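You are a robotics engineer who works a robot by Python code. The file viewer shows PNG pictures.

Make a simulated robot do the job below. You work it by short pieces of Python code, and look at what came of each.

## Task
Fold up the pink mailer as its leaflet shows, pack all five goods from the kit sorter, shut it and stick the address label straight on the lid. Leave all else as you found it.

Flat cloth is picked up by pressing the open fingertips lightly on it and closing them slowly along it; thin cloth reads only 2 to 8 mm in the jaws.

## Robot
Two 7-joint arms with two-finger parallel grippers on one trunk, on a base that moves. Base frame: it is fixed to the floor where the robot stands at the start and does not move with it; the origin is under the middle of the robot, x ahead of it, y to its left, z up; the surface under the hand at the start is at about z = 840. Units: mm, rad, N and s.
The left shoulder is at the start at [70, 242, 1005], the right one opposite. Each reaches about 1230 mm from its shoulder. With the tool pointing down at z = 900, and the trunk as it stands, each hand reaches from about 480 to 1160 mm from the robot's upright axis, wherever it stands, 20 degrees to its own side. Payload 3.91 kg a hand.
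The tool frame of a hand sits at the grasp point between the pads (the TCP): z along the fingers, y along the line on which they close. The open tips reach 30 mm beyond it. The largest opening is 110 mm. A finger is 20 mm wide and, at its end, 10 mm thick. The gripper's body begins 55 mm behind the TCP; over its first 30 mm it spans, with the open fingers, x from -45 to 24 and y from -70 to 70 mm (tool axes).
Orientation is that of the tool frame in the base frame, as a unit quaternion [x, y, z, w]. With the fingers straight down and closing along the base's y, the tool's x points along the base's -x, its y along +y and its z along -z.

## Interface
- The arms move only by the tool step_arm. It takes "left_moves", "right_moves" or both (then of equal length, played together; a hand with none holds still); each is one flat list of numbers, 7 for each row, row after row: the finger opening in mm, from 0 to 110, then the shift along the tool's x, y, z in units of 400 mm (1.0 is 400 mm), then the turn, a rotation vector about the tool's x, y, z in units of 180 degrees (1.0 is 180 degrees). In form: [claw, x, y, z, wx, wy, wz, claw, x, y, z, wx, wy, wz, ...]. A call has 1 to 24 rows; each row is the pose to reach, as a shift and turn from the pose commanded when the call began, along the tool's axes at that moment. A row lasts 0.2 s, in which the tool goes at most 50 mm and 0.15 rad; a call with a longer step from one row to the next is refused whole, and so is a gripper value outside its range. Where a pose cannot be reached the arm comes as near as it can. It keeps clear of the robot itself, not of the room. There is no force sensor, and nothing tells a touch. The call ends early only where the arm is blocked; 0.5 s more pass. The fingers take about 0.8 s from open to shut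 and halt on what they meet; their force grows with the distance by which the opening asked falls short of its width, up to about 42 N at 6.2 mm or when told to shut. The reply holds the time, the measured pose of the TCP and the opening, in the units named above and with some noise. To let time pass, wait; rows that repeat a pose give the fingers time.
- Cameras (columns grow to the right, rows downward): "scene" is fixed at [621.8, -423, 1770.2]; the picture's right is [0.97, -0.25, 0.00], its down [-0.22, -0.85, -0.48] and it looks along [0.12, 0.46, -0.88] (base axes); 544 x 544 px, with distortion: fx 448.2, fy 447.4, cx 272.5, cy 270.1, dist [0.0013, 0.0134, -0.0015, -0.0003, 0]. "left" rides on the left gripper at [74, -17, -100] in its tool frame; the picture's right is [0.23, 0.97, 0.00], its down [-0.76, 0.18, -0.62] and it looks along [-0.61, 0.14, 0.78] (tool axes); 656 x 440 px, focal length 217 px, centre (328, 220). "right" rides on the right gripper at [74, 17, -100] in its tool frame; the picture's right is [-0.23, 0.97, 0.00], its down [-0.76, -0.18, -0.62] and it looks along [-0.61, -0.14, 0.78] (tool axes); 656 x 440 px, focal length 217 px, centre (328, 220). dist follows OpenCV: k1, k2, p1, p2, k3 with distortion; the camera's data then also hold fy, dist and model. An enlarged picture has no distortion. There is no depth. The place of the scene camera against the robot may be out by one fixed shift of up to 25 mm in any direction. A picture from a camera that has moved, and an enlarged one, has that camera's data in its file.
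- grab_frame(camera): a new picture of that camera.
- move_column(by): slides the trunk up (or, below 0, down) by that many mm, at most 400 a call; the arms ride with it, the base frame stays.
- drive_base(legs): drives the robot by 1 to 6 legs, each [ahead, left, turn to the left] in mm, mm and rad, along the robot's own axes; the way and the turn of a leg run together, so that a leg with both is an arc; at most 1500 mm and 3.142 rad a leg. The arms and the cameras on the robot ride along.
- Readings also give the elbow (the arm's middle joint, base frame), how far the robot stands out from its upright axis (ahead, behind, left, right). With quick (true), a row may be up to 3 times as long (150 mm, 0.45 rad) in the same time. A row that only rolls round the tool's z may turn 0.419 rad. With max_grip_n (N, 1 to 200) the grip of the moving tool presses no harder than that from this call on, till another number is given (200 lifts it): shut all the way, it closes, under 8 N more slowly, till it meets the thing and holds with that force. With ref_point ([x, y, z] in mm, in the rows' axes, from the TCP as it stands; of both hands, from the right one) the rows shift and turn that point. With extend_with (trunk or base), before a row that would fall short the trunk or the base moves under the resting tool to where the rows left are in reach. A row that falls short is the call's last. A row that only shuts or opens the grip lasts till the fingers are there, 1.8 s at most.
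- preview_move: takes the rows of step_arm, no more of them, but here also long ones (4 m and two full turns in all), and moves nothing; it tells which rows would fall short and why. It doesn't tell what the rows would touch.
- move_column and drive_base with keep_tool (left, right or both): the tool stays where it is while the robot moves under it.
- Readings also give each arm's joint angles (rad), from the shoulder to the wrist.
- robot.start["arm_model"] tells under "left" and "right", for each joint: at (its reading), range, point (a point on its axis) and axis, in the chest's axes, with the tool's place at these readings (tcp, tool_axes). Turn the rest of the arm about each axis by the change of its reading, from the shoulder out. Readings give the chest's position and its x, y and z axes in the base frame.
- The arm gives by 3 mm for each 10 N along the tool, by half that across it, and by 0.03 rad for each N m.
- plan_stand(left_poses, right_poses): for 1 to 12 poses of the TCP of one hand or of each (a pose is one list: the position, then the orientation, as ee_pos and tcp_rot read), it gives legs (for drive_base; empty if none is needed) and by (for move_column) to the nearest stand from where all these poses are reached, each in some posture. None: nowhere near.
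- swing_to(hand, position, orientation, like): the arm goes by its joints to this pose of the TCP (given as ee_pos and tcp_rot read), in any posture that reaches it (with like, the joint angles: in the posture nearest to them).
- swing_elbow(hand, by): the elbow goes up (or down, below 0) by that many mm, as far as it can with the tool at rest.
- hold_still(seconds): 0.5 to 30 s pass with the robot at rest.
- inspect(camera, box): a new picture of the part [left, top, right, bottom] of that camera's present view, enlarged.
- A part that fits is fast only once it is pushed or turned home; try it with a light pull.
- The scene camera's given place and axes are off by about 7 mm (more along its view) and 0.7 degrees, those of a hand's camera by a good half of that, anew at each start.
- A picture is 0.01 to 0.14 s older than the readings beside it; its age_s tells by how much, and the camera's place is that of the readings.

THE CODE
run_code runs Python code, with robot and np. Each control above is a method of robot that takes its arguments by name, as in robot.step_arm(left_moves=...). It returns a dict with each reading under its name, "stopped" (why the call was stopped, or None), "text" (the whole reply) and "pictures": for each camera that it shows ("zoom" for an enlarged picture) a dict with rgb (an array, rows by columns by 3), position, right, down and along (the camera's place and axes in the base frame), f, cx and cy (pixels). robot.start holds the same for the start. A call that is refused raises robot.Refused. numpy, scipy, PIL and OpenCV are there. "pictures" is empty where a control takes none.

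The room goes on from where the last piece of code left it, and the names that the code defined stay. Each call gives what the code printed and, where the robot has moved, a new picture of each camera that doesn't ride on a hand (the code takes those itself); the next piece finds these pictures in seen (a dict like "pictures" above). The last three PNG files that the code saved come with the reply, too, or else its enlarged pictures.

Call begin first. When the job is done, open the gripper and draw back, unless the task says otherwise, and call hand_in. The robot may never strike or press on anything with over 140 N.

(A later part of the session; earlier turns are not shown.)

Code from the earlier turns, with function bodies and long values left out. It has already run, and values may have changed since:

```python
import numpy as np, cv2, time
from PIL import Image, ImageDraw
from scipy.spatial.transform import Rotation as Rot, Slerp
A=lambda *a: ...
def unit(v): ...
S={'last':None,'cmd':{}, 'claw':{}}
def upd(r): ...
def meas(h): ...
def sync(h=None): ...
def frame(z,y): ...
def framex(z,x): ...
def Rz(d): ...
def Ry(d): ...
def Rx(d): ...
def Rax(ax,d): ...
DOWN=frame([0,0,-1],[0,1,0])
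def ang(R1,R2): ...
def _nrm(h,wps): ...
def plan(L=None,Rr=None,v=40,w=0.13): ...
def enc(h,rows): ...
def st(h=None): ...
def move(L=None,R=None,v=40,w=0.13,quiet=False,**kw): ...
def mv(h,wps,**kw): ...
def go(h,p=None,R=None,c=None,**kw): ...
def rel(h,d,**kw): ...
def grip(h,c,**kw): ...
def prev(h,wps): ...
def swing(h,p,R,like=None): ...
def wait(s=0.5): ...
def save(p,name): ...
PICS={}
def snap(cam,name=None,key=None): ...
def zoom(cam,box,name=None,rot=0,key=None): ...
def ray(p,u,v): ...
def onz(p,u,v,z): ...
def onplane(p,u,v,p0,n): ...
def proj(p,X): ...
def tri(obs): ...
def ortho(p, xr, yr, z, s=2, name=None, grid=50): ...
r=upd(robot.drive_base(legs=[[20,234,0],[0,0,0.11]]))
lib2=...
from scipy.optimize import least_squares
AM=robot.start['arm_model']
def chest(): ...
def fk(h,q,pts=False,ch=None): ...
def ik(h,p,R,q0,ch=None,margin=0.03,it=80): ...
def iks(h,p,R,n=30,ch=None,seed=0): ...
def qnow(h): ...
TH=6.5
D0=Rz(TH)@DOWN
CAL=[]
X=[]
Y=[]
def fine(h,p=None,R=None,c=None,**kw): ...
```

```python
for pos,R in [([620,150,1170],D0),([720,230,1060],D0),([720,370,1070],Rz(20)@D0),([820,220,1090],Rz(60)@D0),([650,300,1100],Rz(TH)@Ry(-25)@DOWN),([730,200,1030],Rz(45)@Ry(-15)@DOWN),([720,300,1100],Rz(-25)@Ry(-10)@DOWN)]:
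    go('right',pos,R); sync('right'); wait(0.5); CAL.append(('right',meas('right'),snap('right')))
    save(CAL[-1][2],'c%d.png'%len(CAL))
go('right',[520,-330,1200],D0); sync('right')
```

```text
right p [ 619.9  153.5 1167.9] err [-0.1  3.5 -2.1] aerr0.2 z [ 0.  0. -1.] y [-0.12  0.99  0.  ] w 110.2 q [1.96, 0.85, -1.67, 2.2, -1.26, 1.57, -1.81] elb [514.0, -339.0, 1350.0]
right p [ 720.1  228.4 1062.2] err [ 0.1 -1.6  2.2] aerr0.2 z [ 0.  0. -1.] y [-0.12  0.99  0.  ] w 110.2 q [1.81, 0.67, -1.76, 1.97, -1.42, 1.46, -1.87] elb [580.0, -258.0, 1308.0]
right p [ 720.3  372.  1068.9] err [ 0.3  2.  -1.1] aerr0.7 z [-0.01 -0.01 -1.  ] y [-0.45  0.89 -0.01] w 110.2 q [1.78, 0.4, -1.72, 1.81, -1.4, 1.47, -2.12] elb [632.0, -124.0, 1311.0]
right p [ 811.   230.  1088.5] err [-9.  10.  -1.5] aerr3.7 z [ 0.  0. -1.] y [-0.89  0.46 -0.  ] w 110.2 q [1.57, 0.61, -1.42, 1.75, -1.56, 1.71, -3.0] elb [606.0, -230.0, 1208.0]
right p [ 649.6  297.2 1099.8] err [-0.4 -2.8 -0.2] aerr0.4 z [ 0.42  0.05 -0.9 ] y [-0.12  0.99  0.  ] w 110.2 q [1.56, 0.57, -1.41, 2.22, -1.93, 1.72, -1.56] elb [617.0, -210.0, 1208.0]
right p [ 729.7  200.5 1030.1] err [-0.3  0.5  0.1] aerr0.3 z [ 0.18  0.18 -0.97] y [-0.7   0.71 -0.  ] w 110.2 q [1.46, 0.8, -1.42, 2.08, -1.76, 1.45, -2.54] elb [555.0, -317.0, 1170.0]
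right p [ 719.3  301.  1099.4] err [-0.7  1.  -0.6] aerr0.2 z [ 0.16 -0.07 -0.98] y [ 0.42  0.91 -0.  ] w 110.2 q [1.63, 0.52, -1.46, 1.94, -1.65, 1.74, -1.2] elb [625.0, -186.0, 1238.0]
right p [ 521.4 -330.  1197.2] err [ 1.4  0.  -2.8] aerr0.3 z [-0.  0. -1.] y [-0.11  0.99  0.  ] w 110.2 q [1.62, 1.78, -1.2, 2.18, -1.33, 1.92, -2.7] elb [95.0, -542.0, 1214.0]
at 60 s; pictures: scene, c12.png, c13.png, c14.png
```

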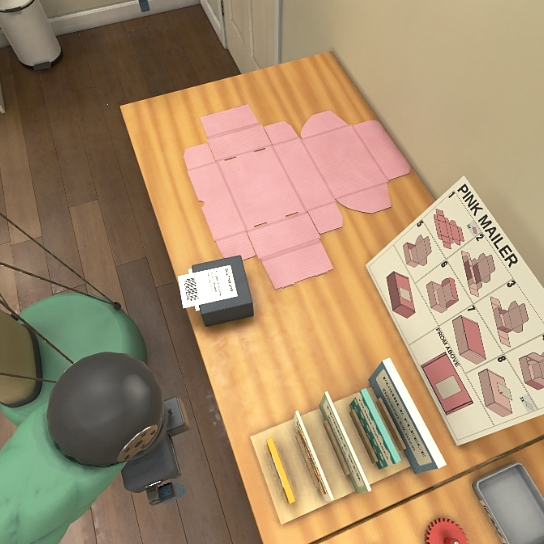

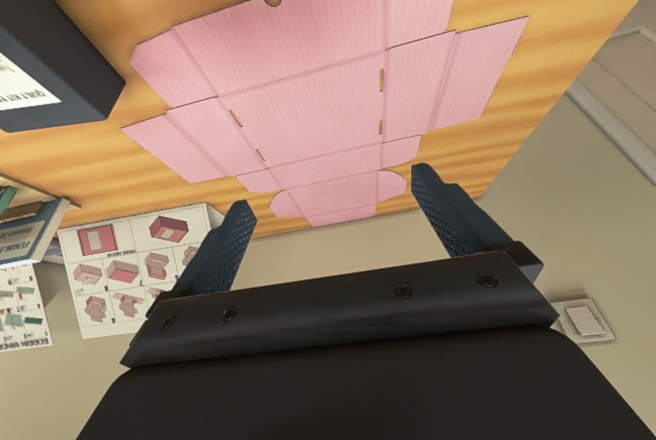

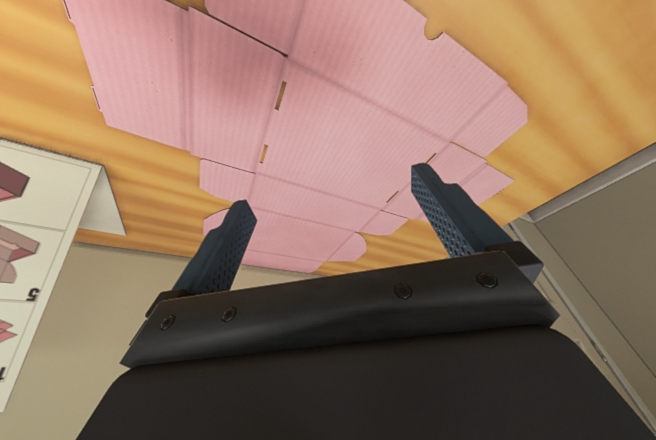

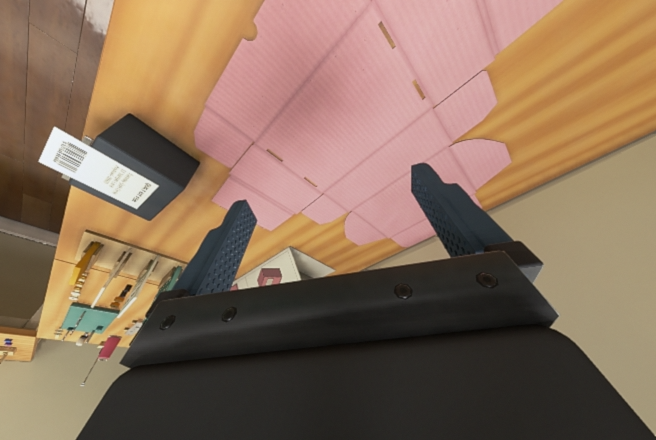

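```python
from scipy.spatial import cKDTree
import pickle
SZ=[]
for x0 in [175,255,335]:
    for y0 in [95,165,215]:
        SZ.append(zoom('scene',[x0,y0,x0+90,y0+90]))
def pinkedge(p,up=2):
    im=cv2.GaussianBlur(p['rgb'].astype(np.float32),(0,0),0.6)
    im=cv2.resize(im,None,fx=up,fy=up,interpolation=cv2.INTER_LINEAR)
    R,G,B=im[...,0],im[...,1],im[...,2]
    f=(B-G)/(R+1); pink=(f>-0.12)&(R>G*1.18)&(R>120)
    wood=(f<-0.18)&(R>110)&(R>G*1.1)
    pink=cv2.morphologyEx(pink.astype(np.uint8),cv2.MORPH_OPEN,np.ones((3,3),np.uint8))
    wood=cv2.morphologyEx(wood.astype(np.uint8),cv2.MORPH_OPEN,np.ones((4*up+1,4*up+1),np.uint8))
    return pink,wood
def edgepts(p,up=2,reach=3):
    pink,wood=pinkedge(p,up)
    dw=cv2.distanceTransform(1-wood,cv2.DIST_L2,3)
    cs,_=cv2.findContours(pink,cv2.RETR_EXTERNAL,cv2.CHAIN_APPROX_NONE)
    P=np.concatenate([c[:,0] for c in cs if len(c)>100])
    H,W=pink.shape
    k=(dw[P[:,1],P[:,0]]<reach*up)&(P[:,0]>4)&(P[:,1]>4)&(P[:,0]<W-5)&(P[:,1]<H-5)
    return (P[k]+0.5)/up-0.5
def rays(p,uv,dx=None):
    d=np.c_[(uv[:,0]-p['cx'])/p['f'],(uv[:,1]-p['cy'])/p['f'],np.ones(len(uv))]
    M=np.c_[p['right'],p['down'],p['along']]; o=A(p['position'])
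    if dx is not None:
        o=o+M@dx[:3]; M=M@Rot.from_rotvec(dx[3:]/1000).as_matrix()
    return o,d@M.T
def onzs(p,uv,z,dx=None):
    o,d=rays(p,uv,dx); return o+d*((z-o[2])/d[:,2])[:,None]
SE=[edgepts(p,1,10) for p in SZ]
HE=[edgepts(c[2]) for c in CAL]
def draw(x,name):
    im=Image.new('RGB',(1050,1050),'white'); d=ImageDraw.Draw(im)
    def pl(P,col):
        for q in P: d.point(((670-q[1])*1.5,(1250-q[0])*1.5),fill=col)
    for c,e in zip(CAL,HE): pl(onzs(c[2],e,x[18],x[6:12] if c[0]=='left' else x[12:18]),'red' if c[0]=='left' else 'green')
    for p,e in zip(SZ,SE): pl(onzs(p,e,x[18],x[:6]),'blue')
    im.save(name)
x0=np.r_[np.zeros(18),843]; draw(x0,'o.png')
```

```text
at 60 s; pictures: o.png
```

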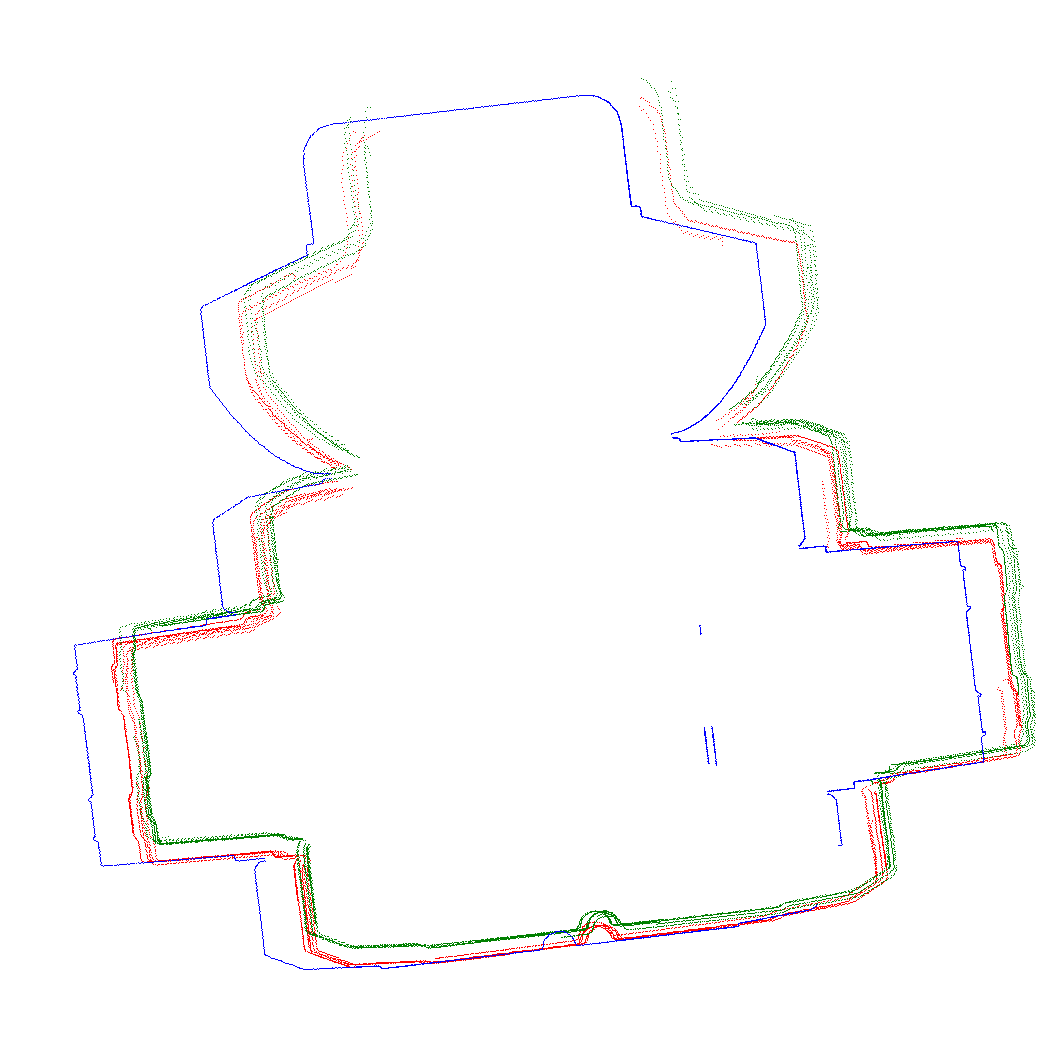

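```python
HEs=[e[::3] for e in HE]
def refpts(x): return np.concatenate([onzs(p,e,x[18],x[:6])[:,:2] for p,e in zip(SZ,SE)])
def handpts(x): 
    out=[];w=[]
    for c,e in zip(CAL,HEs):
        dx=x[6:12] if c[0]=='left' else x[12:18]
        P=onzs(c[2],e,x[18],dx); out.append(P[:,:2])
        d=np.linalg.norm(P-c[2]['position'],axis=1); hh=c[2]['position'][2]-843
        w.append(1/(d*d/hh/217))
    return np.concatenate(out),np.concatenate(w)
x=x0.copy(); 
# initial shift of scene cam
M=np.c_[SZ[0]['right'],SZ[0]['down'],SZ[0]['along']]; x[:3]=M.T@A(3,-30,0)
sig=np.r_[15,15,15,12,12,12,3,3,4,8,8,8,3,3,4,8,8,8]
for it in range(12):
    Rf=refpts(x); T=cKDTree(Rf); P,w=handpts(x); d,idx=T.query(P)
    nb=T.query(Rf[idx],k=25)[1]; Q=Rf[nb]-Rf[nb].mean(1,keepdims=True)
    ev,evec=np.linalg.eigh(np.einsum('nki,nkj->nij',Q,Q)); N=evec[:,:,0]
    k=d<max(4,20-3*it)
    def res(y):
        Rf=refpts(y); P,_=handpts(y)
        return np.r_[((((P-Rf[idx])*N).sum(1)-0*y[18])*w)[k]*0.3,(y[:18])/sig]
    x=least_squares(res,x,loss='soft_l1',f_scale=0.5).x
    print(it,np.median(d).round(2),k.mean().round(2),x.round(1))
draw(x,'o.png'); XC=x.copy()
```

```text
0 4.5 0.99 [ 17.   17.5   6.4  -2.   -2.7  -1.4  -1.7  -0.2   6.8  -5.4  -1.8   0.7  -1.1  -3.4   0.8   4.5  11.6   0.1 841.1]
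1 0.66 0.98 [ 16.   15.7   6.1  -3.3  -1.9  -1.3  -1.7  -0.2   6.8  -6.   -2.2   1.   -1.4  -3.9   0.7   4.1  12.8  -0.1 841.2]
2 0.6 0.98 [ 15.9  15.3   6.1  -3.6  -1.8  -1.3  -1.7  -0.2   6.8  -6.   -2.2   0.9  -1.4  -4.    0.8   4.1  12.9  -0.1 841.2]
3 0.6 0.98 [ 15.8  15.1   6.   -3.8  -1.7  -1.3  -1.7  -0.2   6.9  -6.   -2.2   0.9  -1.4  -4.    0.8   4.1  12.9  -0.1 841.2]
4 0.6 0.97 [ 15.8  15.    6.   -3.9  -1.7  -1.2  -1.7  -0.2   6.9  -6.   -2.2   0.9  -1.4  -3.9   0.8   4.1  12.9  -0.1 841.2]
5 0.6 0.97 [ 15.8  14.9   6.   -3.9  -1.7  -1.2  -1.7  -0.2   6.9  -6.1  -2.2   0.9  -1.4  -3.9   0.8   4.2  12.9  -0.1 841.2]
6 0.6 0.97 [ 15.7  14.8   6.   -4.   -1.7  -1.2  -1.7  -0.2   6.9  -6.2  -2.2   0.9  -1.4  -3.9   0.8   4.2  12.9  -0.1 841.2]
7 0.6 0.97 [ 15.7  14.8   5.9  -4.   -1.7  -1.2  -1.7  -0.2   6.9  -6.2  -2.2   0.9  -1.3  -3.9   0.8   4.2  12.9  -0.1 841.2]
8 0.6 0.97 [ 15.7  14.8   6.   -4.   -1.7  -1.2  -1.7  -0.2   6.9  -6.2  -2.2   0.9  -1.3  -3.9   0.8   4.2  12.9  -0.1 841.2]
9 0.6 0.97 [ 15.7  14.8   6.   -4.   -1.7  -1.2  -1.7  -0.2   6.9  -6.2  -2.2   0.9  -1.3  -3.9   0.8   4.2  12.9  -0.1 841.2]
10 0.6 0.97 [ 15.7  14.8   6.   -4.   -1.7  -1.2  -1.7  -0.2   6.9  -6.2  -2.2   0.9  -1.3  -3.9   0.8   4.2  12.9  -0.1 841.2]
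11 0.6 0.97 [ 15.7  14.8   6.   -4.   -1.7  -1.2  -1.7  -0.2   6.9  -6.2  -2.2   0.9  -1.3  -3.9   0.8   4.2  12.9  -0.1 841.2]
at 60 s; pictures: o.png
```

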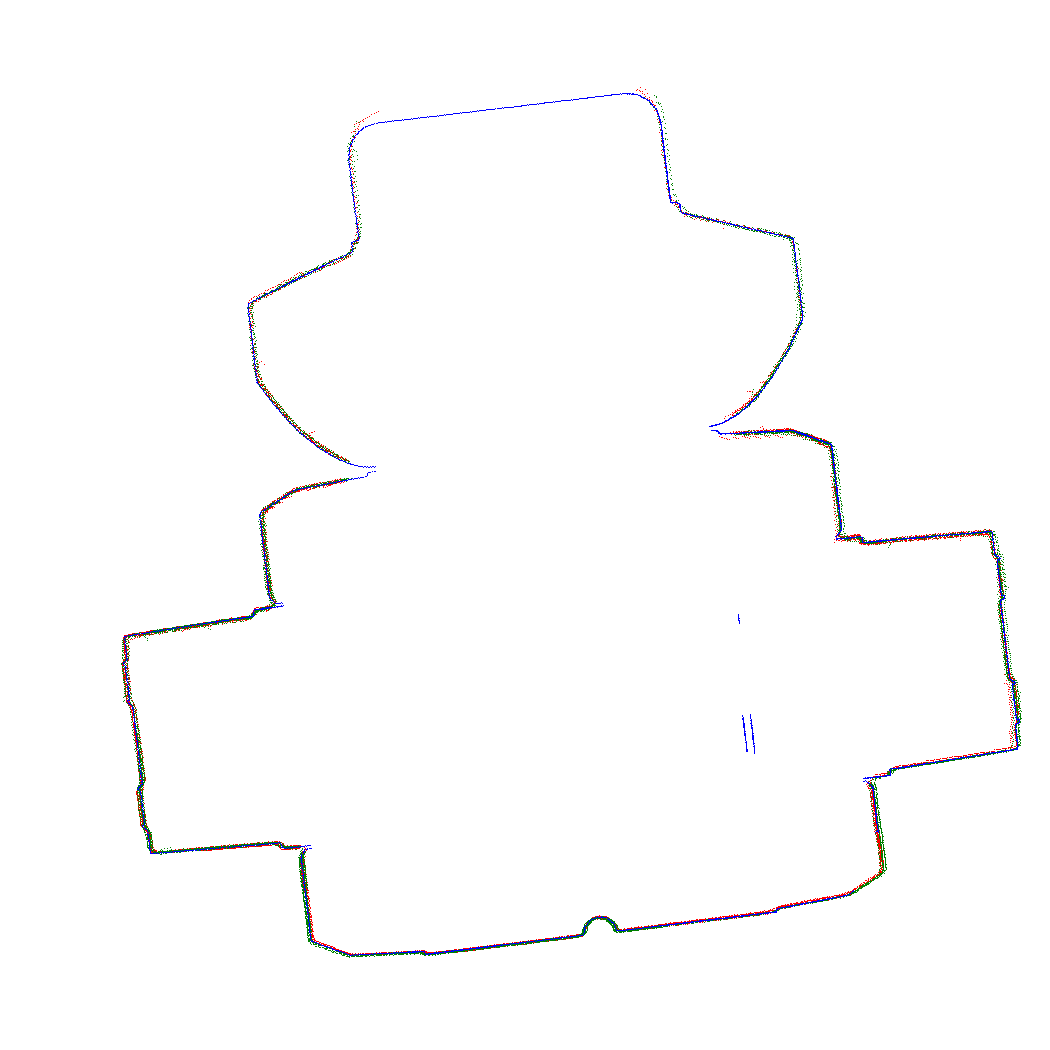

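```python
Rf=refpts(XC)
# symmetric axis fit
def symres(y):
    c=A(y[0],y[1]); R=Rz(y[2])[:2,:2]; P=(Rf[::5]-c)@R; Q=(Rf-c)@R
    d=cKDTree(Q).query(P*[1,-1])[0]; return np.r_[np.minimum(d,5),(y[0]-786)*10]
y=least_squares(symres,[786,292,6.5],loss='soft_l1',diff_step=1e-3).x; print(y)
WO=A(y[0],y[1],840); WR=Rz(y[2])
lib3=r'''
def fixpic(p,cam):
    dx={'scene':XC[:6],'left':XC[6:12],'right':XC[12:18]}[cam]
    M=np.c_[p['right'],p['down'],p['along']]; o=A(p['position'])+M@dx[:3]; M=M@Rot.from_rotvec(dx[3:]/1000).as_matrix()
    q=dict(p); q['position']=WR.T@(o-WO); M=WR.T@M; q['right'],q['down'],q['along']=M.T; q['cam']=cam
    return q
def snap(cam,name=None,key=None,rot=0):
    p=fixpic(robot.grab_frame(camera=cam)['pictures'][cam],cam)
    if name: Image.fromarray(p['rgb']).rotate(rot,expand=True).save(name)
    if key: PICS[key]=p
    return p
def zoom(cam,box,name=None,rot=0,key=None):
    p=fixpic(robot.inspect(camera=cam,box=[int(b) for b in box])['pictures']['zoom'],cam)
    if name:
        im=Image.fromarray(p['rgb'])
        if rot: im=im.rotate(rot,expand=True,resample=Image.BICUBIC)
        im.save(name)
    if key: PICS[key]=p
    return p
def zat(cam,X,size,name=None,key=None,rot=0):
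    p=snap(cam); u,v=proj(p,A(X)); H,W=p['rgb'].shape[:2]
    sw=size*W/H
    u=np.clip(u,sw/2,W-sw/2); v=np.clip(v,size/2,H-size/2)
    return zoom(cam,[u-sw/2,v-size/2,u+sw/2,v+size/2],name,rot,key)
def meas(h):
    r=S['last']; return WR.T@(A(r[h+'_ee_pos'])-WO), WR.T@Rot.from_quat(r[h+'_tcp_rot']).as_matrix()
def chest():
    r=S['last']; return WR.T@(A(r['chest position'])-WO), WR.T@A(r['chest axes']).T
def swing(h,p,R,like=None):
    kw={} if like is None else {'like':[float(x) for x in like]}
    r=upd(robot.swing_to(hand=h,position=[float(x) for x in WR@A(p)+WO],orientation=[float(x) for x in Rot.from_matrix(WR@R).as_quat()],**kw))
    if r['stopped']: print('STOPPED',r['stopped'],r['text'][:400]); sync(h)
    else: S['cmd'][h]=(A(p),R)
    st(h); return r
def st(h=None):
    r=S['last']
    for k in ([h] if h else ['left','right']):
        p,R=meas(k); pc,Rc=S['cmd'][k]
        print(k,'p',p.round(1),'err',(p-pc).round(1),'aerr%.1f'%np.degrees(ang(R,Rc)),'z',R[:,2].round(2),'y',R[:,1].round(2),'w',r[k+'_gripper_width'],'q',np.round(r[k+'_joint angles'],2).tolist(),'elb',(WR.T@(A(r[k+'_elbow'])-WO)).round())
'''
open('lib3.py','w').write(lib3); exec(lib3); sync(); st()
def mosaic(ps,xr,yr,z,s,name,grid=20):
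    acc=None
    for p in ps:
        im=np.asarray(ortho(p,xr,yr,z,s,grid=0)).astype(float); m=(im.sum(2)>0).astype(np.uint8)
        m=cv2.erode(m,np.ones((7,7),np.uint8))[...,None].astype(float)
        acc=(im*m,m) if acc is None else (acc[0]+im*m,acc[1]+m)
    im=Image.fromarray((acc[0]/np.maximum(acc[1],1)).astype(np.uint8)); d=ImageDraw.Draw(im)
    for x in np.arange(np.ceil(xr[0]/grid)*grid,xr[1],grid):
        d.text((2,(xr[1]-x)*s-5),'%d'%x,fill=(0,0,255))
        for y in np.arange(np.ceil(yr[0]/grid)*grid,yr[1],grid):
            u,v=(yr[1]-y)*s,(xr[1]-x)*s; d.line([u-2,v,u+2,v],fill=(0,0,255)); d.line([u,v-2,u,v+2],fill=(0,0,255))
    for y in np.arange(np.ceil(yr[0]/grid)*grid,yr[1],grid): d.text(((yr[1]-y)*s-8,2),'%d'%y,fill=(0,0,255))
    im.save(name)
SZW=[fixpic(p,'scene') for p in SZ]
mosaic(SZW,[-180,120],[-310,20],1.2,3.3,'o.png')
mosaic(SZW,[70,420],[-220,220],1.2,2.5,'o2.png')
```

```text
[787.52442127 288.95494827   6.88147046]
left p [-137.1  430.9  310.4] err [0. 0. 0.] aerr0.0 z [ 0.  0. -1.] y [0. 1. 0.] w 110.1 q [1.62, 1.25, -1.33, 2.09, 1.72, -1.81, 0.86] elb [-488.  777.  378.]
right p [-338.4 -582.6  357.2] err [0. 0. 0.] aerr0.0 z [-0.  0. -1.] y [0.01 1.   0.  ] w 110.2 q [1.62, 1.78, -1.2, 2.18, -1.33, 1.92, -2.7] elb [-787. -742.  374.]
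at 60 s; pictures: o.png, o2.png
```

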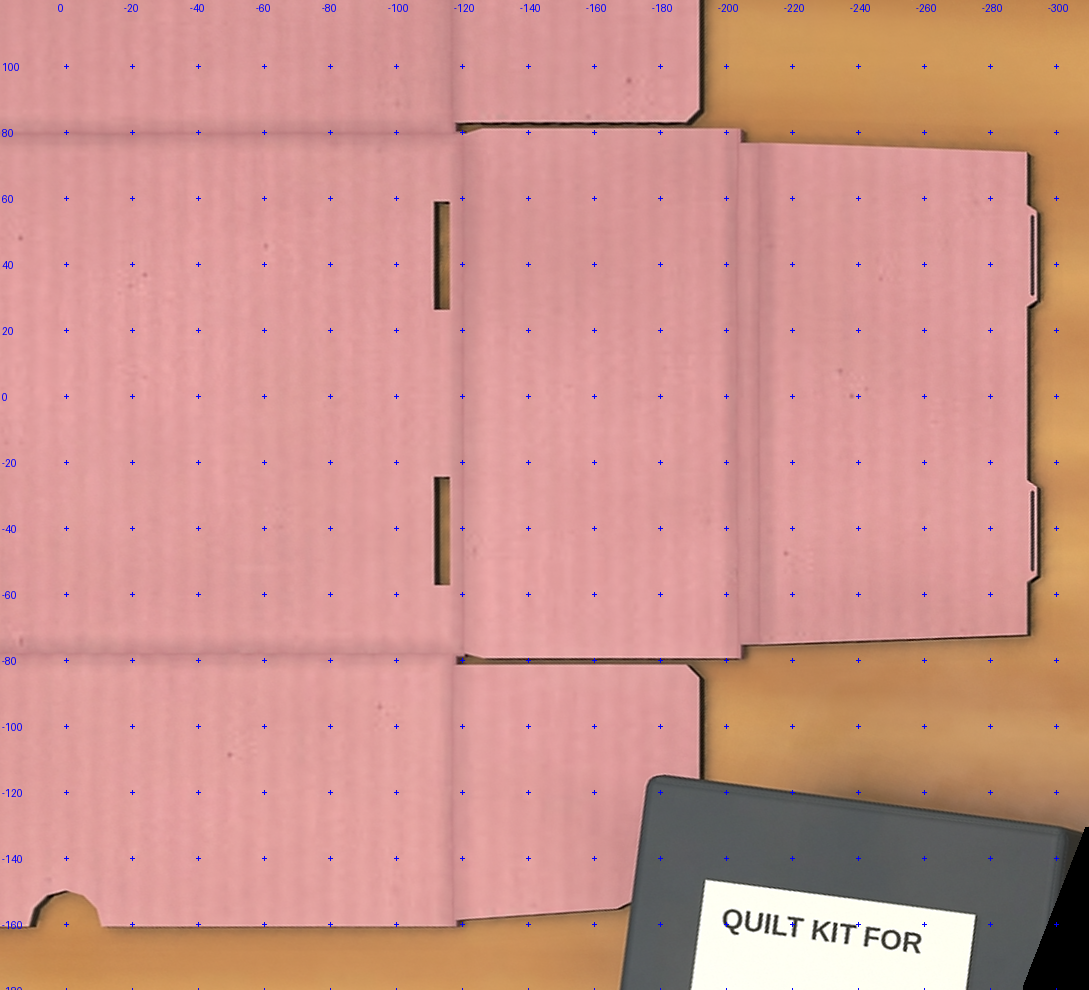

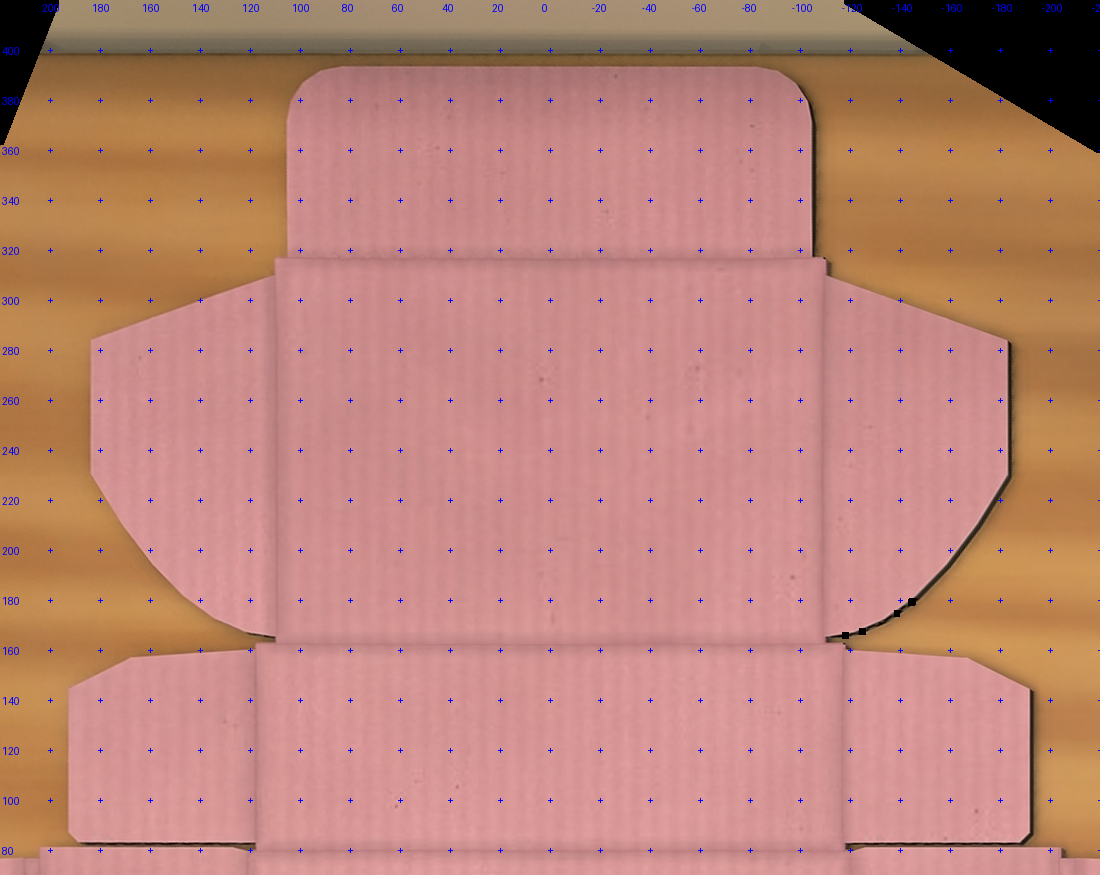

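```python
go('left',[-60,150,140],DOWN,110); sync('left')
# right camera looks at left hand from the right side
Rr=frame([0,0.5,-0.866],[0,0.866,0.5])
go('right',[-200,-200,330],DOWN); sync('right')
go('right',[-260,100,200],frame([0.8,0.1,-0.6],[0,1,0])); sync('right')
snap('right','r.png',rot=180)
zat('right',[-60,150,170],130,'z1.png',key='fing',rot=180)
```

```text
left p [-61.3 149.3 142. ] err [-1.3 -0.7  2. ] aerr0.3 z [-0. -0. -1.] y [ 0.  1. -0.] w 110.1 q [1.45, 0.74, -1.48, 1.96, 1.49, -1.61, 1.23] elb [-274.  610.  317.]
right p [-202.8 -200.1  331.1] err [-2.8 -0.1  1.1] aerr0.3 z [ 0.  0. -1.] y [0. 1. 0.] w 110.2 q [1.6, 1.0, -1.24, 2.26, -1.34, 1.83, -1.86] elb [-385. -648.  390.]
right p [-260.   102.4  199.8] err [-0.   2.4 -0.2] aerr0.3 z [ 0.8  0.1 -0.6] y [-0.08  0.99  0.06] w 110.2 q [1.7, 0.31, -1.8, 2.49, -2.48, 1.8, -1.04] elb [-182. -343.  424.]
at 70 s; pictures: scene, r.png, z1.png
```

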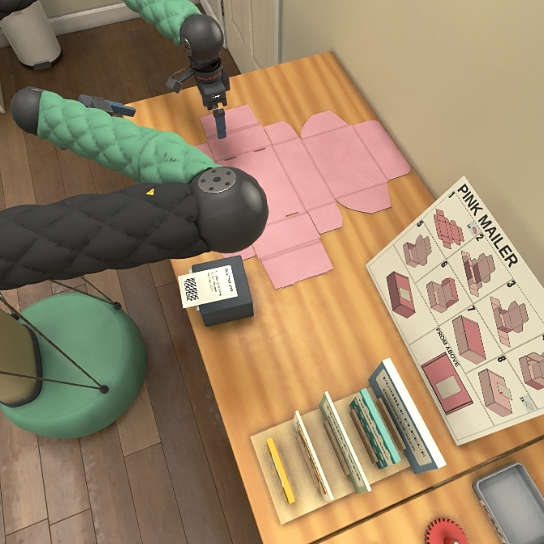

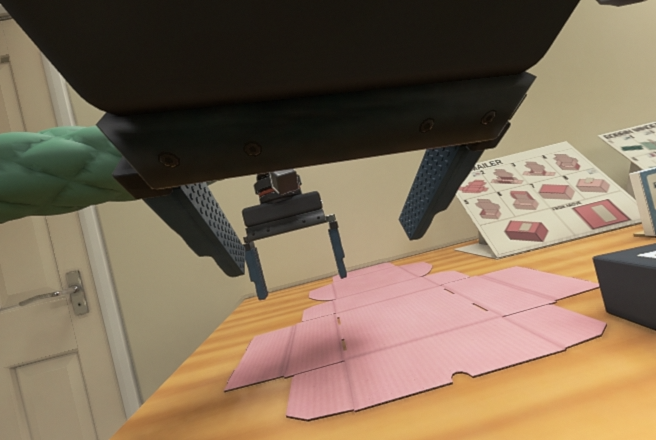

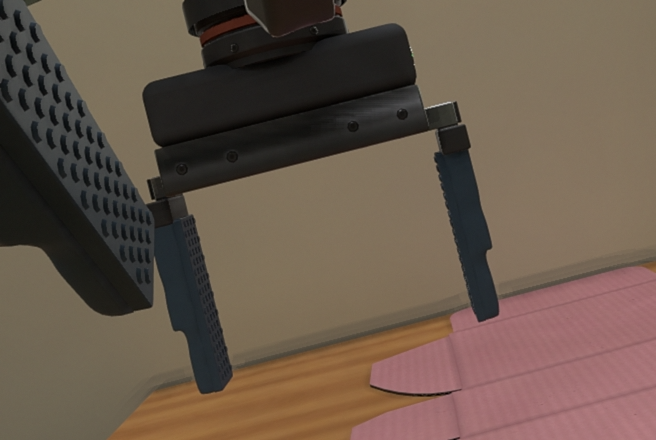

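```python
p=PICS['fing']
# rectify the hand on plane u=-71 (near face of fingers)
def rect(p,o,ex,ey,xr,yr,s,name,grid=10):
    W=int((xr[1]-xr[0])*s); H=int((yr[1]-yr[0])*s)
    xs=xr[0]+(np.arange(W)+.5)/s; ys=yr[1]-(np.arange(H)+.5)/s
    X=A(o)+xs[None,:,None]*A(ex)+ys[:,None,None]*A(ey)
    uv=proj(p,X).astype(np.float32)
    im=Image.fromarray(cv2.remap(np.ascontiguousarray(p['rgb']),uv[...,0],uv[...,1],cv2.INTER_CUBIC)); d=ImageDraw.Draw(im)
    for x in np.arange(np.ceil(xr[0]/grid)*grid,xr[1],grid):
        d.text(((x-xr[0])*s-6,2),'%d'%x,fill=(255,255,0))
        for y in np.arange(np.ceil(yr[0]/grid)*grid,yr[1],grid):
            u,v=(x-xr[0])*s,(yr[1]-y)*s; d.line([u-2,v,u+2,v],fill=(255,255,0)); d.line([u,v-2,u,v+2],fill=(255,255,0))
    for y in np.arange(np.ceil(yr[0]/grid)*grid,yr[1],grid): d.text((2,(yr[1]-y)*s-5),'%d'%y,fill=(255,255,0))
    im.save(name)
pl,Rl=meas('left')
rect(p,pl+Rl[:,0]*10,-Rl[:,1],-Rl[:,2],[-85,85],[-40,110],6,'o.png')
zat('right',[-160,130,0],90,'z1.png',rot=180)
zat('right',[-160,-60,0],90,'z2.png',rot=180)
```

```text
at 70 s; pictures: o.png, z1.png, z2.png
```

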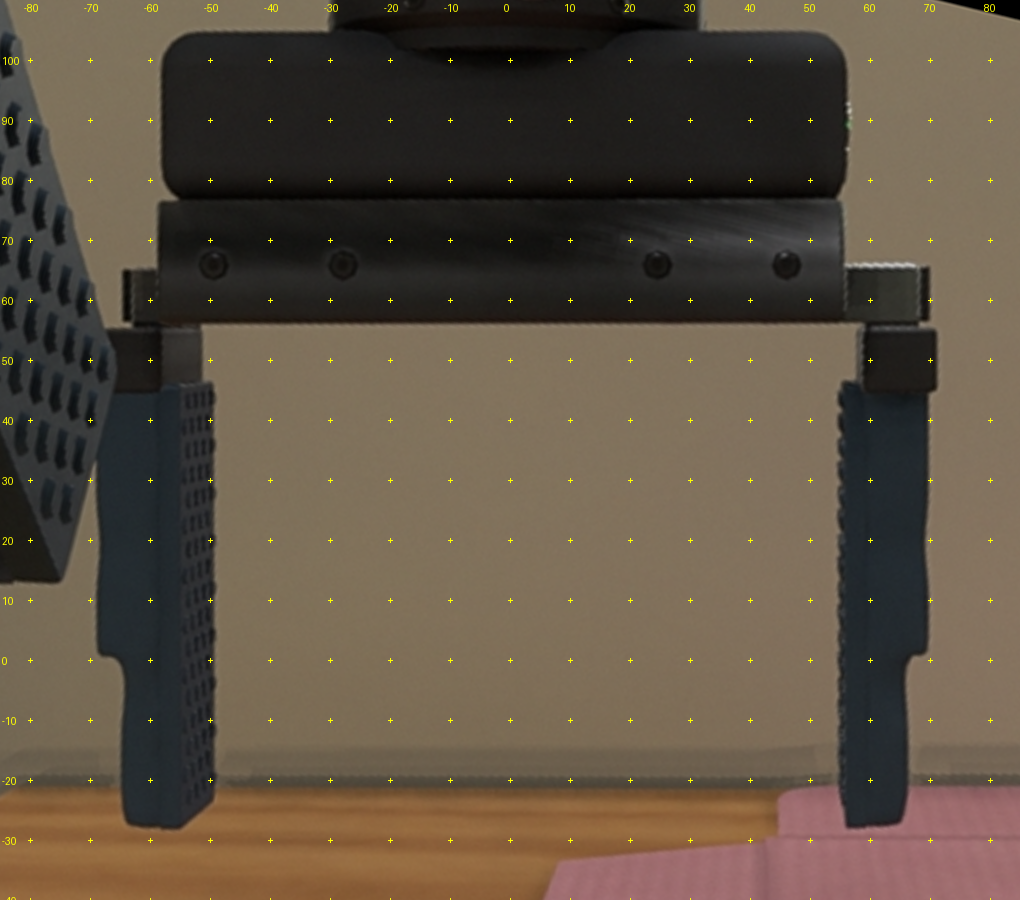

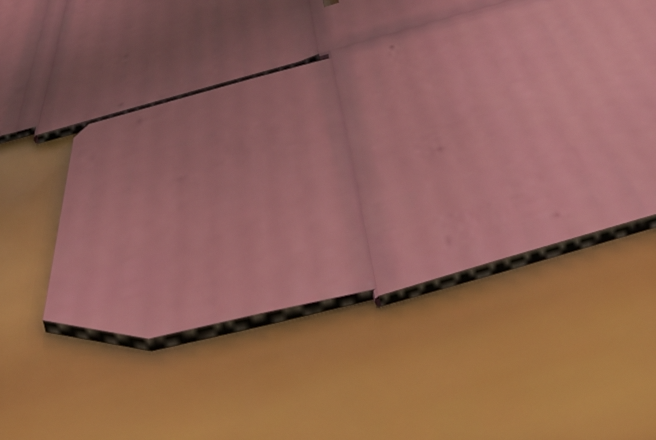

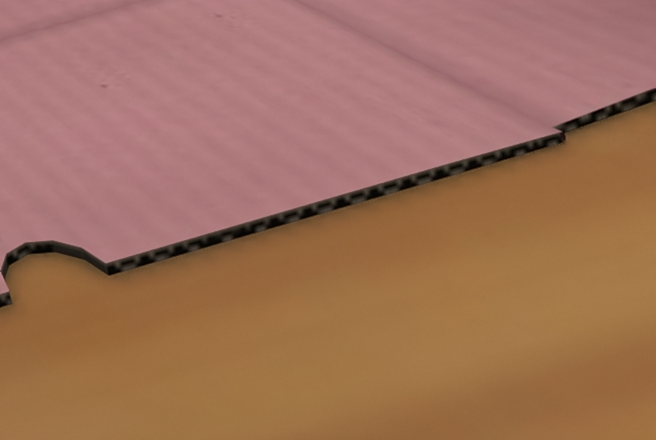

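```python
def probe(h,d,maxd,step=1.0,thr=0.6,verbose=False):
    d=unit(d); p0=S['cmd'][h][0].copy(); e0=(meas(h)[0]-p0)@d; log=[]
    for i in range(1,int(maxd/step)+1):
        ok=go(h,p0+d*step*i,quiet=True); e=(meas(h)[0]-S['cmd'][h][0])@d-e0; log.append((round(float(meas(h)[0]@d),1),round(float(e),2)))
        if e<-thr or not ok: break
    print(log); st(h); return meas(h)[0]
go('right',[-230,-60,150],DOWN,0); sync('right')
fine('left',[45,80,45],DOWN,0)
probe('left',[0,0,-1],20,1.0,0.8)
rel('left',[0,0,10])
fine('right',[-190,-60,42],DOWN,0)
probe('right',[0,0,-1],20,1.0,0.8)
rel('right',[0,0,10])
```

```text
right p [-230.   -61.6  150.2] err [ 0.  -1.6  0.2] aerr0.5 z [-0.01  0.01 -1.  ] y [0.   1.   0.01] w 0.0 q [1.65, 0.76, -1.68, 2.33, -1.58, 1.48, -1.59] elb [-289. -560.  386.]
left p [45.5 81.7 45.6] err [0.5 1.7 0.6] aerr0.2 z [-0. -0. -1.] y [ 0.  1. -0.] w 0.0 q [1.38, 0.53, -1.52, 1.64, 1.4, -1.53, 1.12] elb [-216.  515.  268.]
[(-45.1, -0.5), (-43.6, 0.0), (-44.0, -1.4)]
left p [44.  81.8 44. ] err [-1.   1.8  2. ] aerr0.2 z [-0. -0. -1.] y [ 0.  1. -0.] w 0.0 q [1.38, 0.53, -1.52, 1.64, 1.39, -1.53, 1.12] elb [-220.  517.  267.]
left p [45.  81.9 53.2] err [0.  1.9 1.2] aerr0.2 z [-0. -0. -1.] y [ 0.  1. -0.] w 0.0 q [1.38, 0.53, -1.51, 1.64, 1.4, -1.54, 1.12] elb [-216.  518.  273.]
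right p [-189.4  -58.7   42.2] err [0.6 1.3 0.2] aerr0.4 z [ 0.  0. -1.] y [-0.01  1.    0.  ] w 0.0 q [1.52, 0.73, -1.78, 2.21, -1.76, 1.4, -1.66] elb [-278. -543.  330.]
[(-40.3, 0.9), (-40.3, -0.1), (-39.2, 0.0), (-37.2, 1.0), (-37.2, 0.0), (-35.9, 0.3), (-36.3, -1.1)]
right p [-190.2  -57.8   36.3] err [-0.2  2.2  1.3] aerr0.3 z [ 0. -0. -1.] y [-0.  1. -0.] w 0.0 q [1.51, 0.72, -1.78, 2.2, -1.77, 1.4, -1.66] elb [-278. -545.  326.]
right p [-189.8  -58.5   45.3] err [0.2 1.5 0.3] aerr0.3 z [ 0. -0. -1.] y [-0.  1. -0.] w 0.0 q [1.52, 0.73, -1.77, 2.21, -1.75, 1.4, -1.66] elb [-278. -546.  334.]
at 82 s; pictures: scene
```

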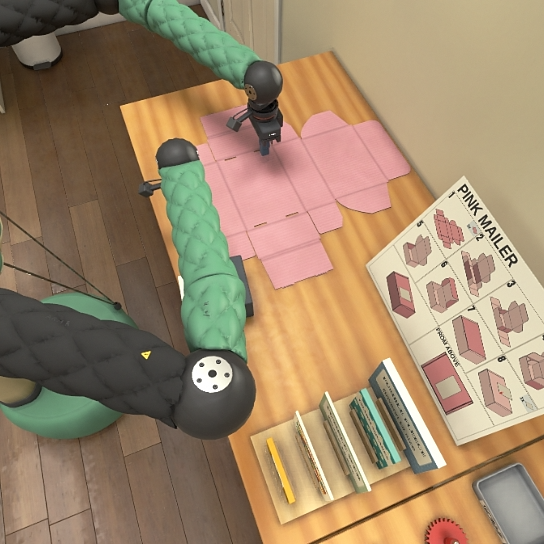

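```python
def blend(h,g=0.4):
    p,R=meas(h); pc,Rc=S['cmd'][h]
    S['cmd'][h]=(pc+g*(p-pc),Rc@Rot.from_rotvec(g*Rot.from_matrix(Rc.T@R).as_rotvec()).as_matrix())
def air(h,p=None,R=None,c=None,n=2,**kw):
    p=S['cmd'][h][0] if p is None else A(p); R=S['cmd'][h][1] if R is None else R
    ok=go(h,p,R,c,quiet=True,**kw)
    for i in range(n):
        if not ok: break
        blend(h,0.6 if i==0 else 0.35); ok=go(h,p,R,quiet=True)
    st(h); return ok
def probe(h,d,maxd,step=1.0,thr=2.5):
    d=unit(d); p0=S['cmd'][h][0].copy(); log=[]
    for i in range(1,int(maxd/step)+1):
        ok=go(h,p0+d*step*i,quiet=True); e=(meas(h)[0]-S['cmd'][h][0])@d; log.append((round(float(meas(h)[0]@d),1),round(float(e),1)))
        if e<-thr or not ok: break
    print(log); st(h); return meas(h)[0]
air('left',[45,80,40],DOWN,0)
probe('left',[0,0,-1],20,1.0,3)
rel('left',[0,0,12])
air('right',[-190,-60,38],DOWN,0)
probe('right',[0,0,-1],20,1.0,3)
rel('right',[0,0,12])
```

```text
left p [43.7 82.5 41.1] err [-1.3  2.5  1.1] aerr0.6 z [ 0.    0.01 -1.  ] y [-0.01  1.    0.01] w 0.0 q [1.38, 0.53, -1.53, 1.64, 1.39, -1.52, 1.13] elb [-216.  514.  270.]
[(-39.7, -0.7), (-38.2, -0.2), (-36.6, 0.4), (-37.3, -1.3), (-34.9, 0.1), (-34.9, -0.9), (-33.9, -0.9), (-33.6, -1.6), (-33.6, -2.6), (-33.6, -3.6)]
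left p [42.8 82.6 33.6] err [-2.2  2.6  3.6] aerr0.6 z [ 0.    0.01 -1.  ] y [-0.01  1.    0.01] w 0.0 q [1.37, 0.53, -1.54, 1.64, 1.38, -1.52, 1.13] elb [-215.  514.  263.]
left p [43.8 81.7 42.8] err [-1.2  1.7  0.8] aerr0.6 z [ 0.    0.01 -1.  ] y [-0.01  1.    0.01] w 0.0 q [1.38, 0.53, -1.53, 1.64, 1.39, -1.53, 1.13] elb [-215.  513.  269.]
right p [-190.6  -60.    37.8] err [-0.6  0.  -0.2] aerr0.3 z [ 0. -0. -1.] y [-0.  1. -0.] w 0.0 q [1.51, 0.73, -1.78, 2.21, -1.77, 1.4, -1.66] elb [-276. -543.  326.]
[(-35.2, 1.8), (-34.9, 1.1), (-33.4, 1.6), (-32.3, 1.7), (-31.7, 1.3), (-30.5, 1.5), (-30.7, 0.3), (-30.7, -0.7), (-30.7, -1.7), (-30.7, -2.7), (-30.7, -3.7)]
right p [-189.8  -60.8   30.7] err [ 0.2 -0.8  3.7] aerr0.2 z [ 0.  0. -1.] y [-0.  1.  0.] w 0.0 q [1.5, 0.73, -1.78, 2.2, -1.78, 1.39, -1.66] elb [-281. -543.  323.]
right p [-190.3  -59.1   40. ] err [-0.3  0.9  1. ] aerr0.3 z [ 0. -0. -1.] y [-0.  1. -0.] w 0.0 q [1.51, 0.73, -1.78, 2.21, -1.76, 1.4, -1.66] elb [-278. -543.  328.]
at 98 s; pictures: scene
```

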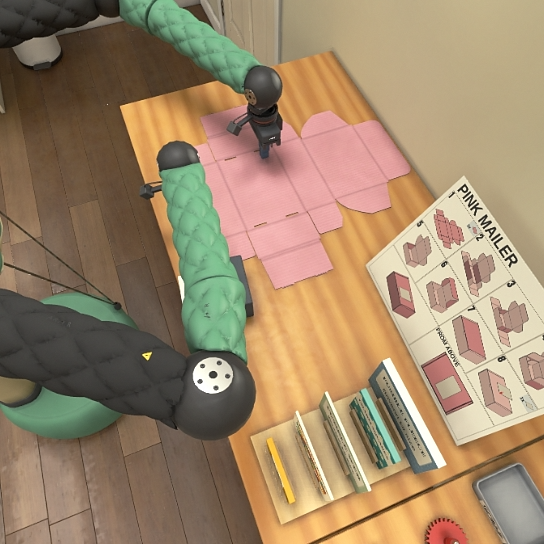

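```python
x=XC.copy(); x[18]=843.6
for it in range(5):
    Rf=refpts(x); T=cKDTree(Rf); P,w=handpts(x); d,idx=T.query(P)
    nb=T.query(Rf[idx],k=25)[1]; Q=Rf[nb]-Rf[nb].mean(1,keepdims=True)
    ev,evec=np.linalg.eigh(np.einsum('nki,nkj->nij',Q,Q)); N=evec[:,:,0]
    k=d<max(4,10-3*it)
    def res(y):
        y=np.r_[y,843.6]; Rf=refpts(y); P,_=handpts(y)
        return np.r_[((((P-Rf[idx])*N).sum(1))*w)[k]*0.3,(y[:18])/sig]
    x=np.r_[least_squares(res,x[:18],loss='soft_l1',f_scale=0.5).x,843.6]
print(np.median(d).round(2),k.mean().round(2),x.round(1)); XC2=x.copy()
Rf=refpts(XC2); y=least_squares(symres,[786,292,6.5],loss='soft_l1',diff_step=1e-3).x; print(y)
Q=(np.c_[Rf,np.zeros(len(Rf))]-WO)@WR; print(Q.min(0),Q.max(0))
for dv in [2,2,2,2,-2,-2,-2,-2,-2,-2,2,2,0,0]:
    rel('left',[0,dv,0],quiet=True); print(S['cmd']['left'][0],(meas('left')[0]-S['cmd']['left'][0]).round(1),np.degrees(Rot.from_matrix(meas('left')[1]@S['cmd']['left'][1].T).as_rotvec()).round(2))
```

```text
0.64 0.97 [ 16.4  13.4   6.8  -3.6  -2.2  -1.4  -1.9   1.3   5.9  -6.   -2.    0.9  -1.3  -2.3  -0.    4.4  13.5  -0.3 843.6]
[785.92767076 288.96931639   6.89435771]
[-160.60269358 -293.638395   -840.        ] [ 392.53021745  294.2532446  -840.        ]
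[45. 82. 42.] [1.5 2.3 0.2] [ 0.45 -0.14  0.34]
[45. 84. 42.] [-0.6  0.8  0.8] [ 0.45 -0.14  0.34]
[45. 86. 42.] [-0.6  1.6  0.3] [ 0.45 -0.14  0.34]
[45. 88. 42.] [-0.9  2.1  0.5] [ 0.45 -0.14  0.34]
[45. 86. 42.] [-3.2  3.2  0.1] [ 0.45 -0.14  0.34]
[45. 84. 42.] [-0.1  3.3  0.5] [ 0.45 -0.14  0.34]
[45. 82. 42.] [0.4 2.7 0.8] [ 0.45 -0.14  0.34]
[45. 80. 42.] [-0.8  2.3 -0.7] [ 0.45 -0.14  0.34]
[45. 78. 42.] [-0.9  2.6  1.3] [ 0.45 -0.14  0.34]
[45. 76. 42.] [-1.1  2.2  0.4] [ 0.45 -0.14  0.34]
[45. 78. 42.] [-1.4  2.6  0.5] [ 0.45 -0.14  0.34]
[45. 80. 42.] [0.4 0.6 0. ] [ 0.45 -0.14  0.34]
[45. 80. 42.] [0.4 0.6 0. ] [ 0.45 -0.14  0.34]
[45. 80. 42.] [0.3 0.5 0. ] [ 0.45 -0.14  0.34]
at 104 s; pictures: scene
```

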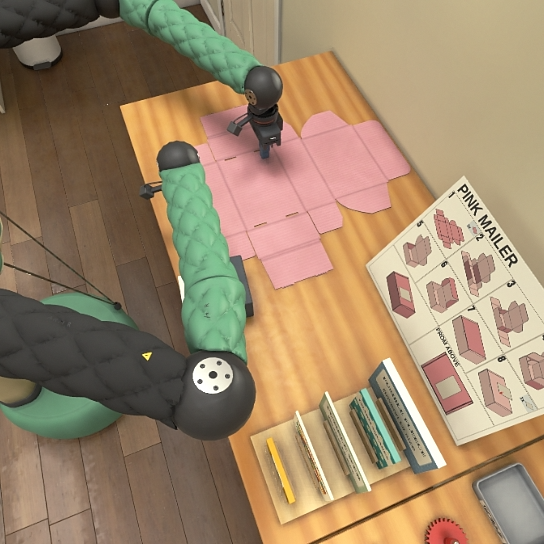

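```python
XC=XC2; WO=WO+A(0,0,0.7)
for h in ['left','right']: S['cmd'][h]=(S['cmd'][h][0]-A(0,0,0.7),S['cmd'][h][1])
def T(p,R,off=(0,0,30),c=None): return (A(p)-R@A(off),R,c)
def tipof(h,off=(0,0,30)):
    p,R=meas(h); return p+R@A(off)
mv('left',[T([45,80,0.5],DOWN)],v=10)
mv('right',[T([-176,-50,5],DOWN),T([-176,-50,-0.3],DOWN)],v=10)
probe('right',[1,0,0],10,1.0,1.6)
zat('right',[-160,-50,0],100,'z1.png',rot=180)
zat('left',[-100,0,0],250,'z2.png',rot=180)
```

```text
left p [44.4 83.3 32.4] err [-0.6  3.3  1.9] aerr0.6 z [ 0.    0.01 -1.  ] y [-0.01  1.    0.01] w 0.0 q [1.37, 0.53, -1.52, 1.64, 1.38, -1.52, 1.12] elb [-217.  513.  260.]
right p [-176.2  -49.1   29. ] err [-0.2  0.9 -0.7] aerr0.3 z [-0. -0. -1.] y [-0.  1. -0.] w 0.0 q [1.5, 0.7, -1.78, 2.17, -1.77, 1.4, -1.67] elb [-269. -536.  319.]
[(-174.5, 0.5), (-172.8, 1.2), (-173.7, -0.7), (-173.5, -1.5), (-172.2, -1.2), (-171.5, -1.5), (-170.9, -1.9)]
right p [-170.9  -49.4   30.2] err [-1.9  0.6  0.5] aerr0.3 z [-0. -0. -1.] y [-0.  1. -0.] w 0.0 q [1.5, 0.7, -1.77, 2.15, -1.76, 1.4, -1.68] elb [-269. -533.  320.]
at 109 s; pictures: scene, z1.png, z2.png
```

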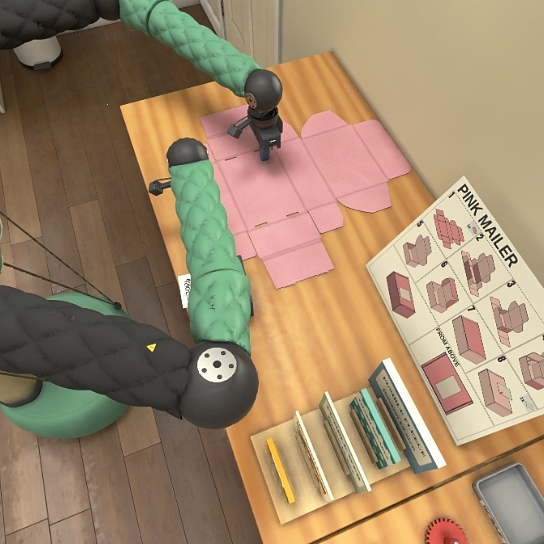

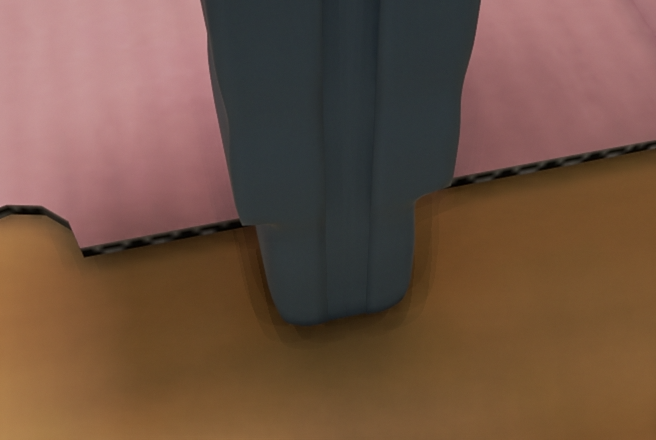

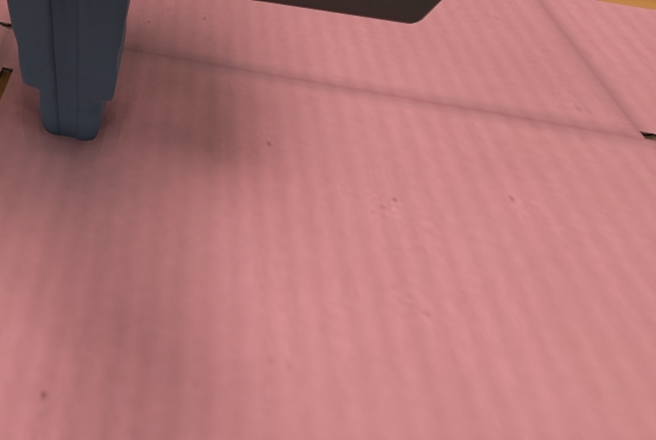

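```python
mv('right',[T([-168,-50,0],DOWN),T([-167.7,-50,4],DOWN),T([-167.2,-50,9],DOWN),T([-166.3,-50,15],DOWN)],v=2)
st('left')
snap('right','r.png',rot=180)
zoom('scene',[160,100,340,280],'z1.png')
```

```text
right p [-167.3  -50.1   44.7] err [-1.  -0.1 -0.3] aerr0.3 z [ 0. -0. -1.] y [-0.  1. -0.] w 0.0 q [1.52, 0.7, -1.77, 2.15, -1.74, 1.4, -1.68] elb [-270. -532.  331.]
left p [44.9 83.3 32.4] err [-0.1  3.3  1.9] aerr0.6 z [ 0.    0.01 -1.  ] y [-0.01  1.    0.01] w 0.0 q [1.36, 0.53, -1.53, 1.64, 1.38, -1.52, 1.12] elb [-217.  515.  258.]
at 112 s; pictures: scene, r.png, z1.png
```

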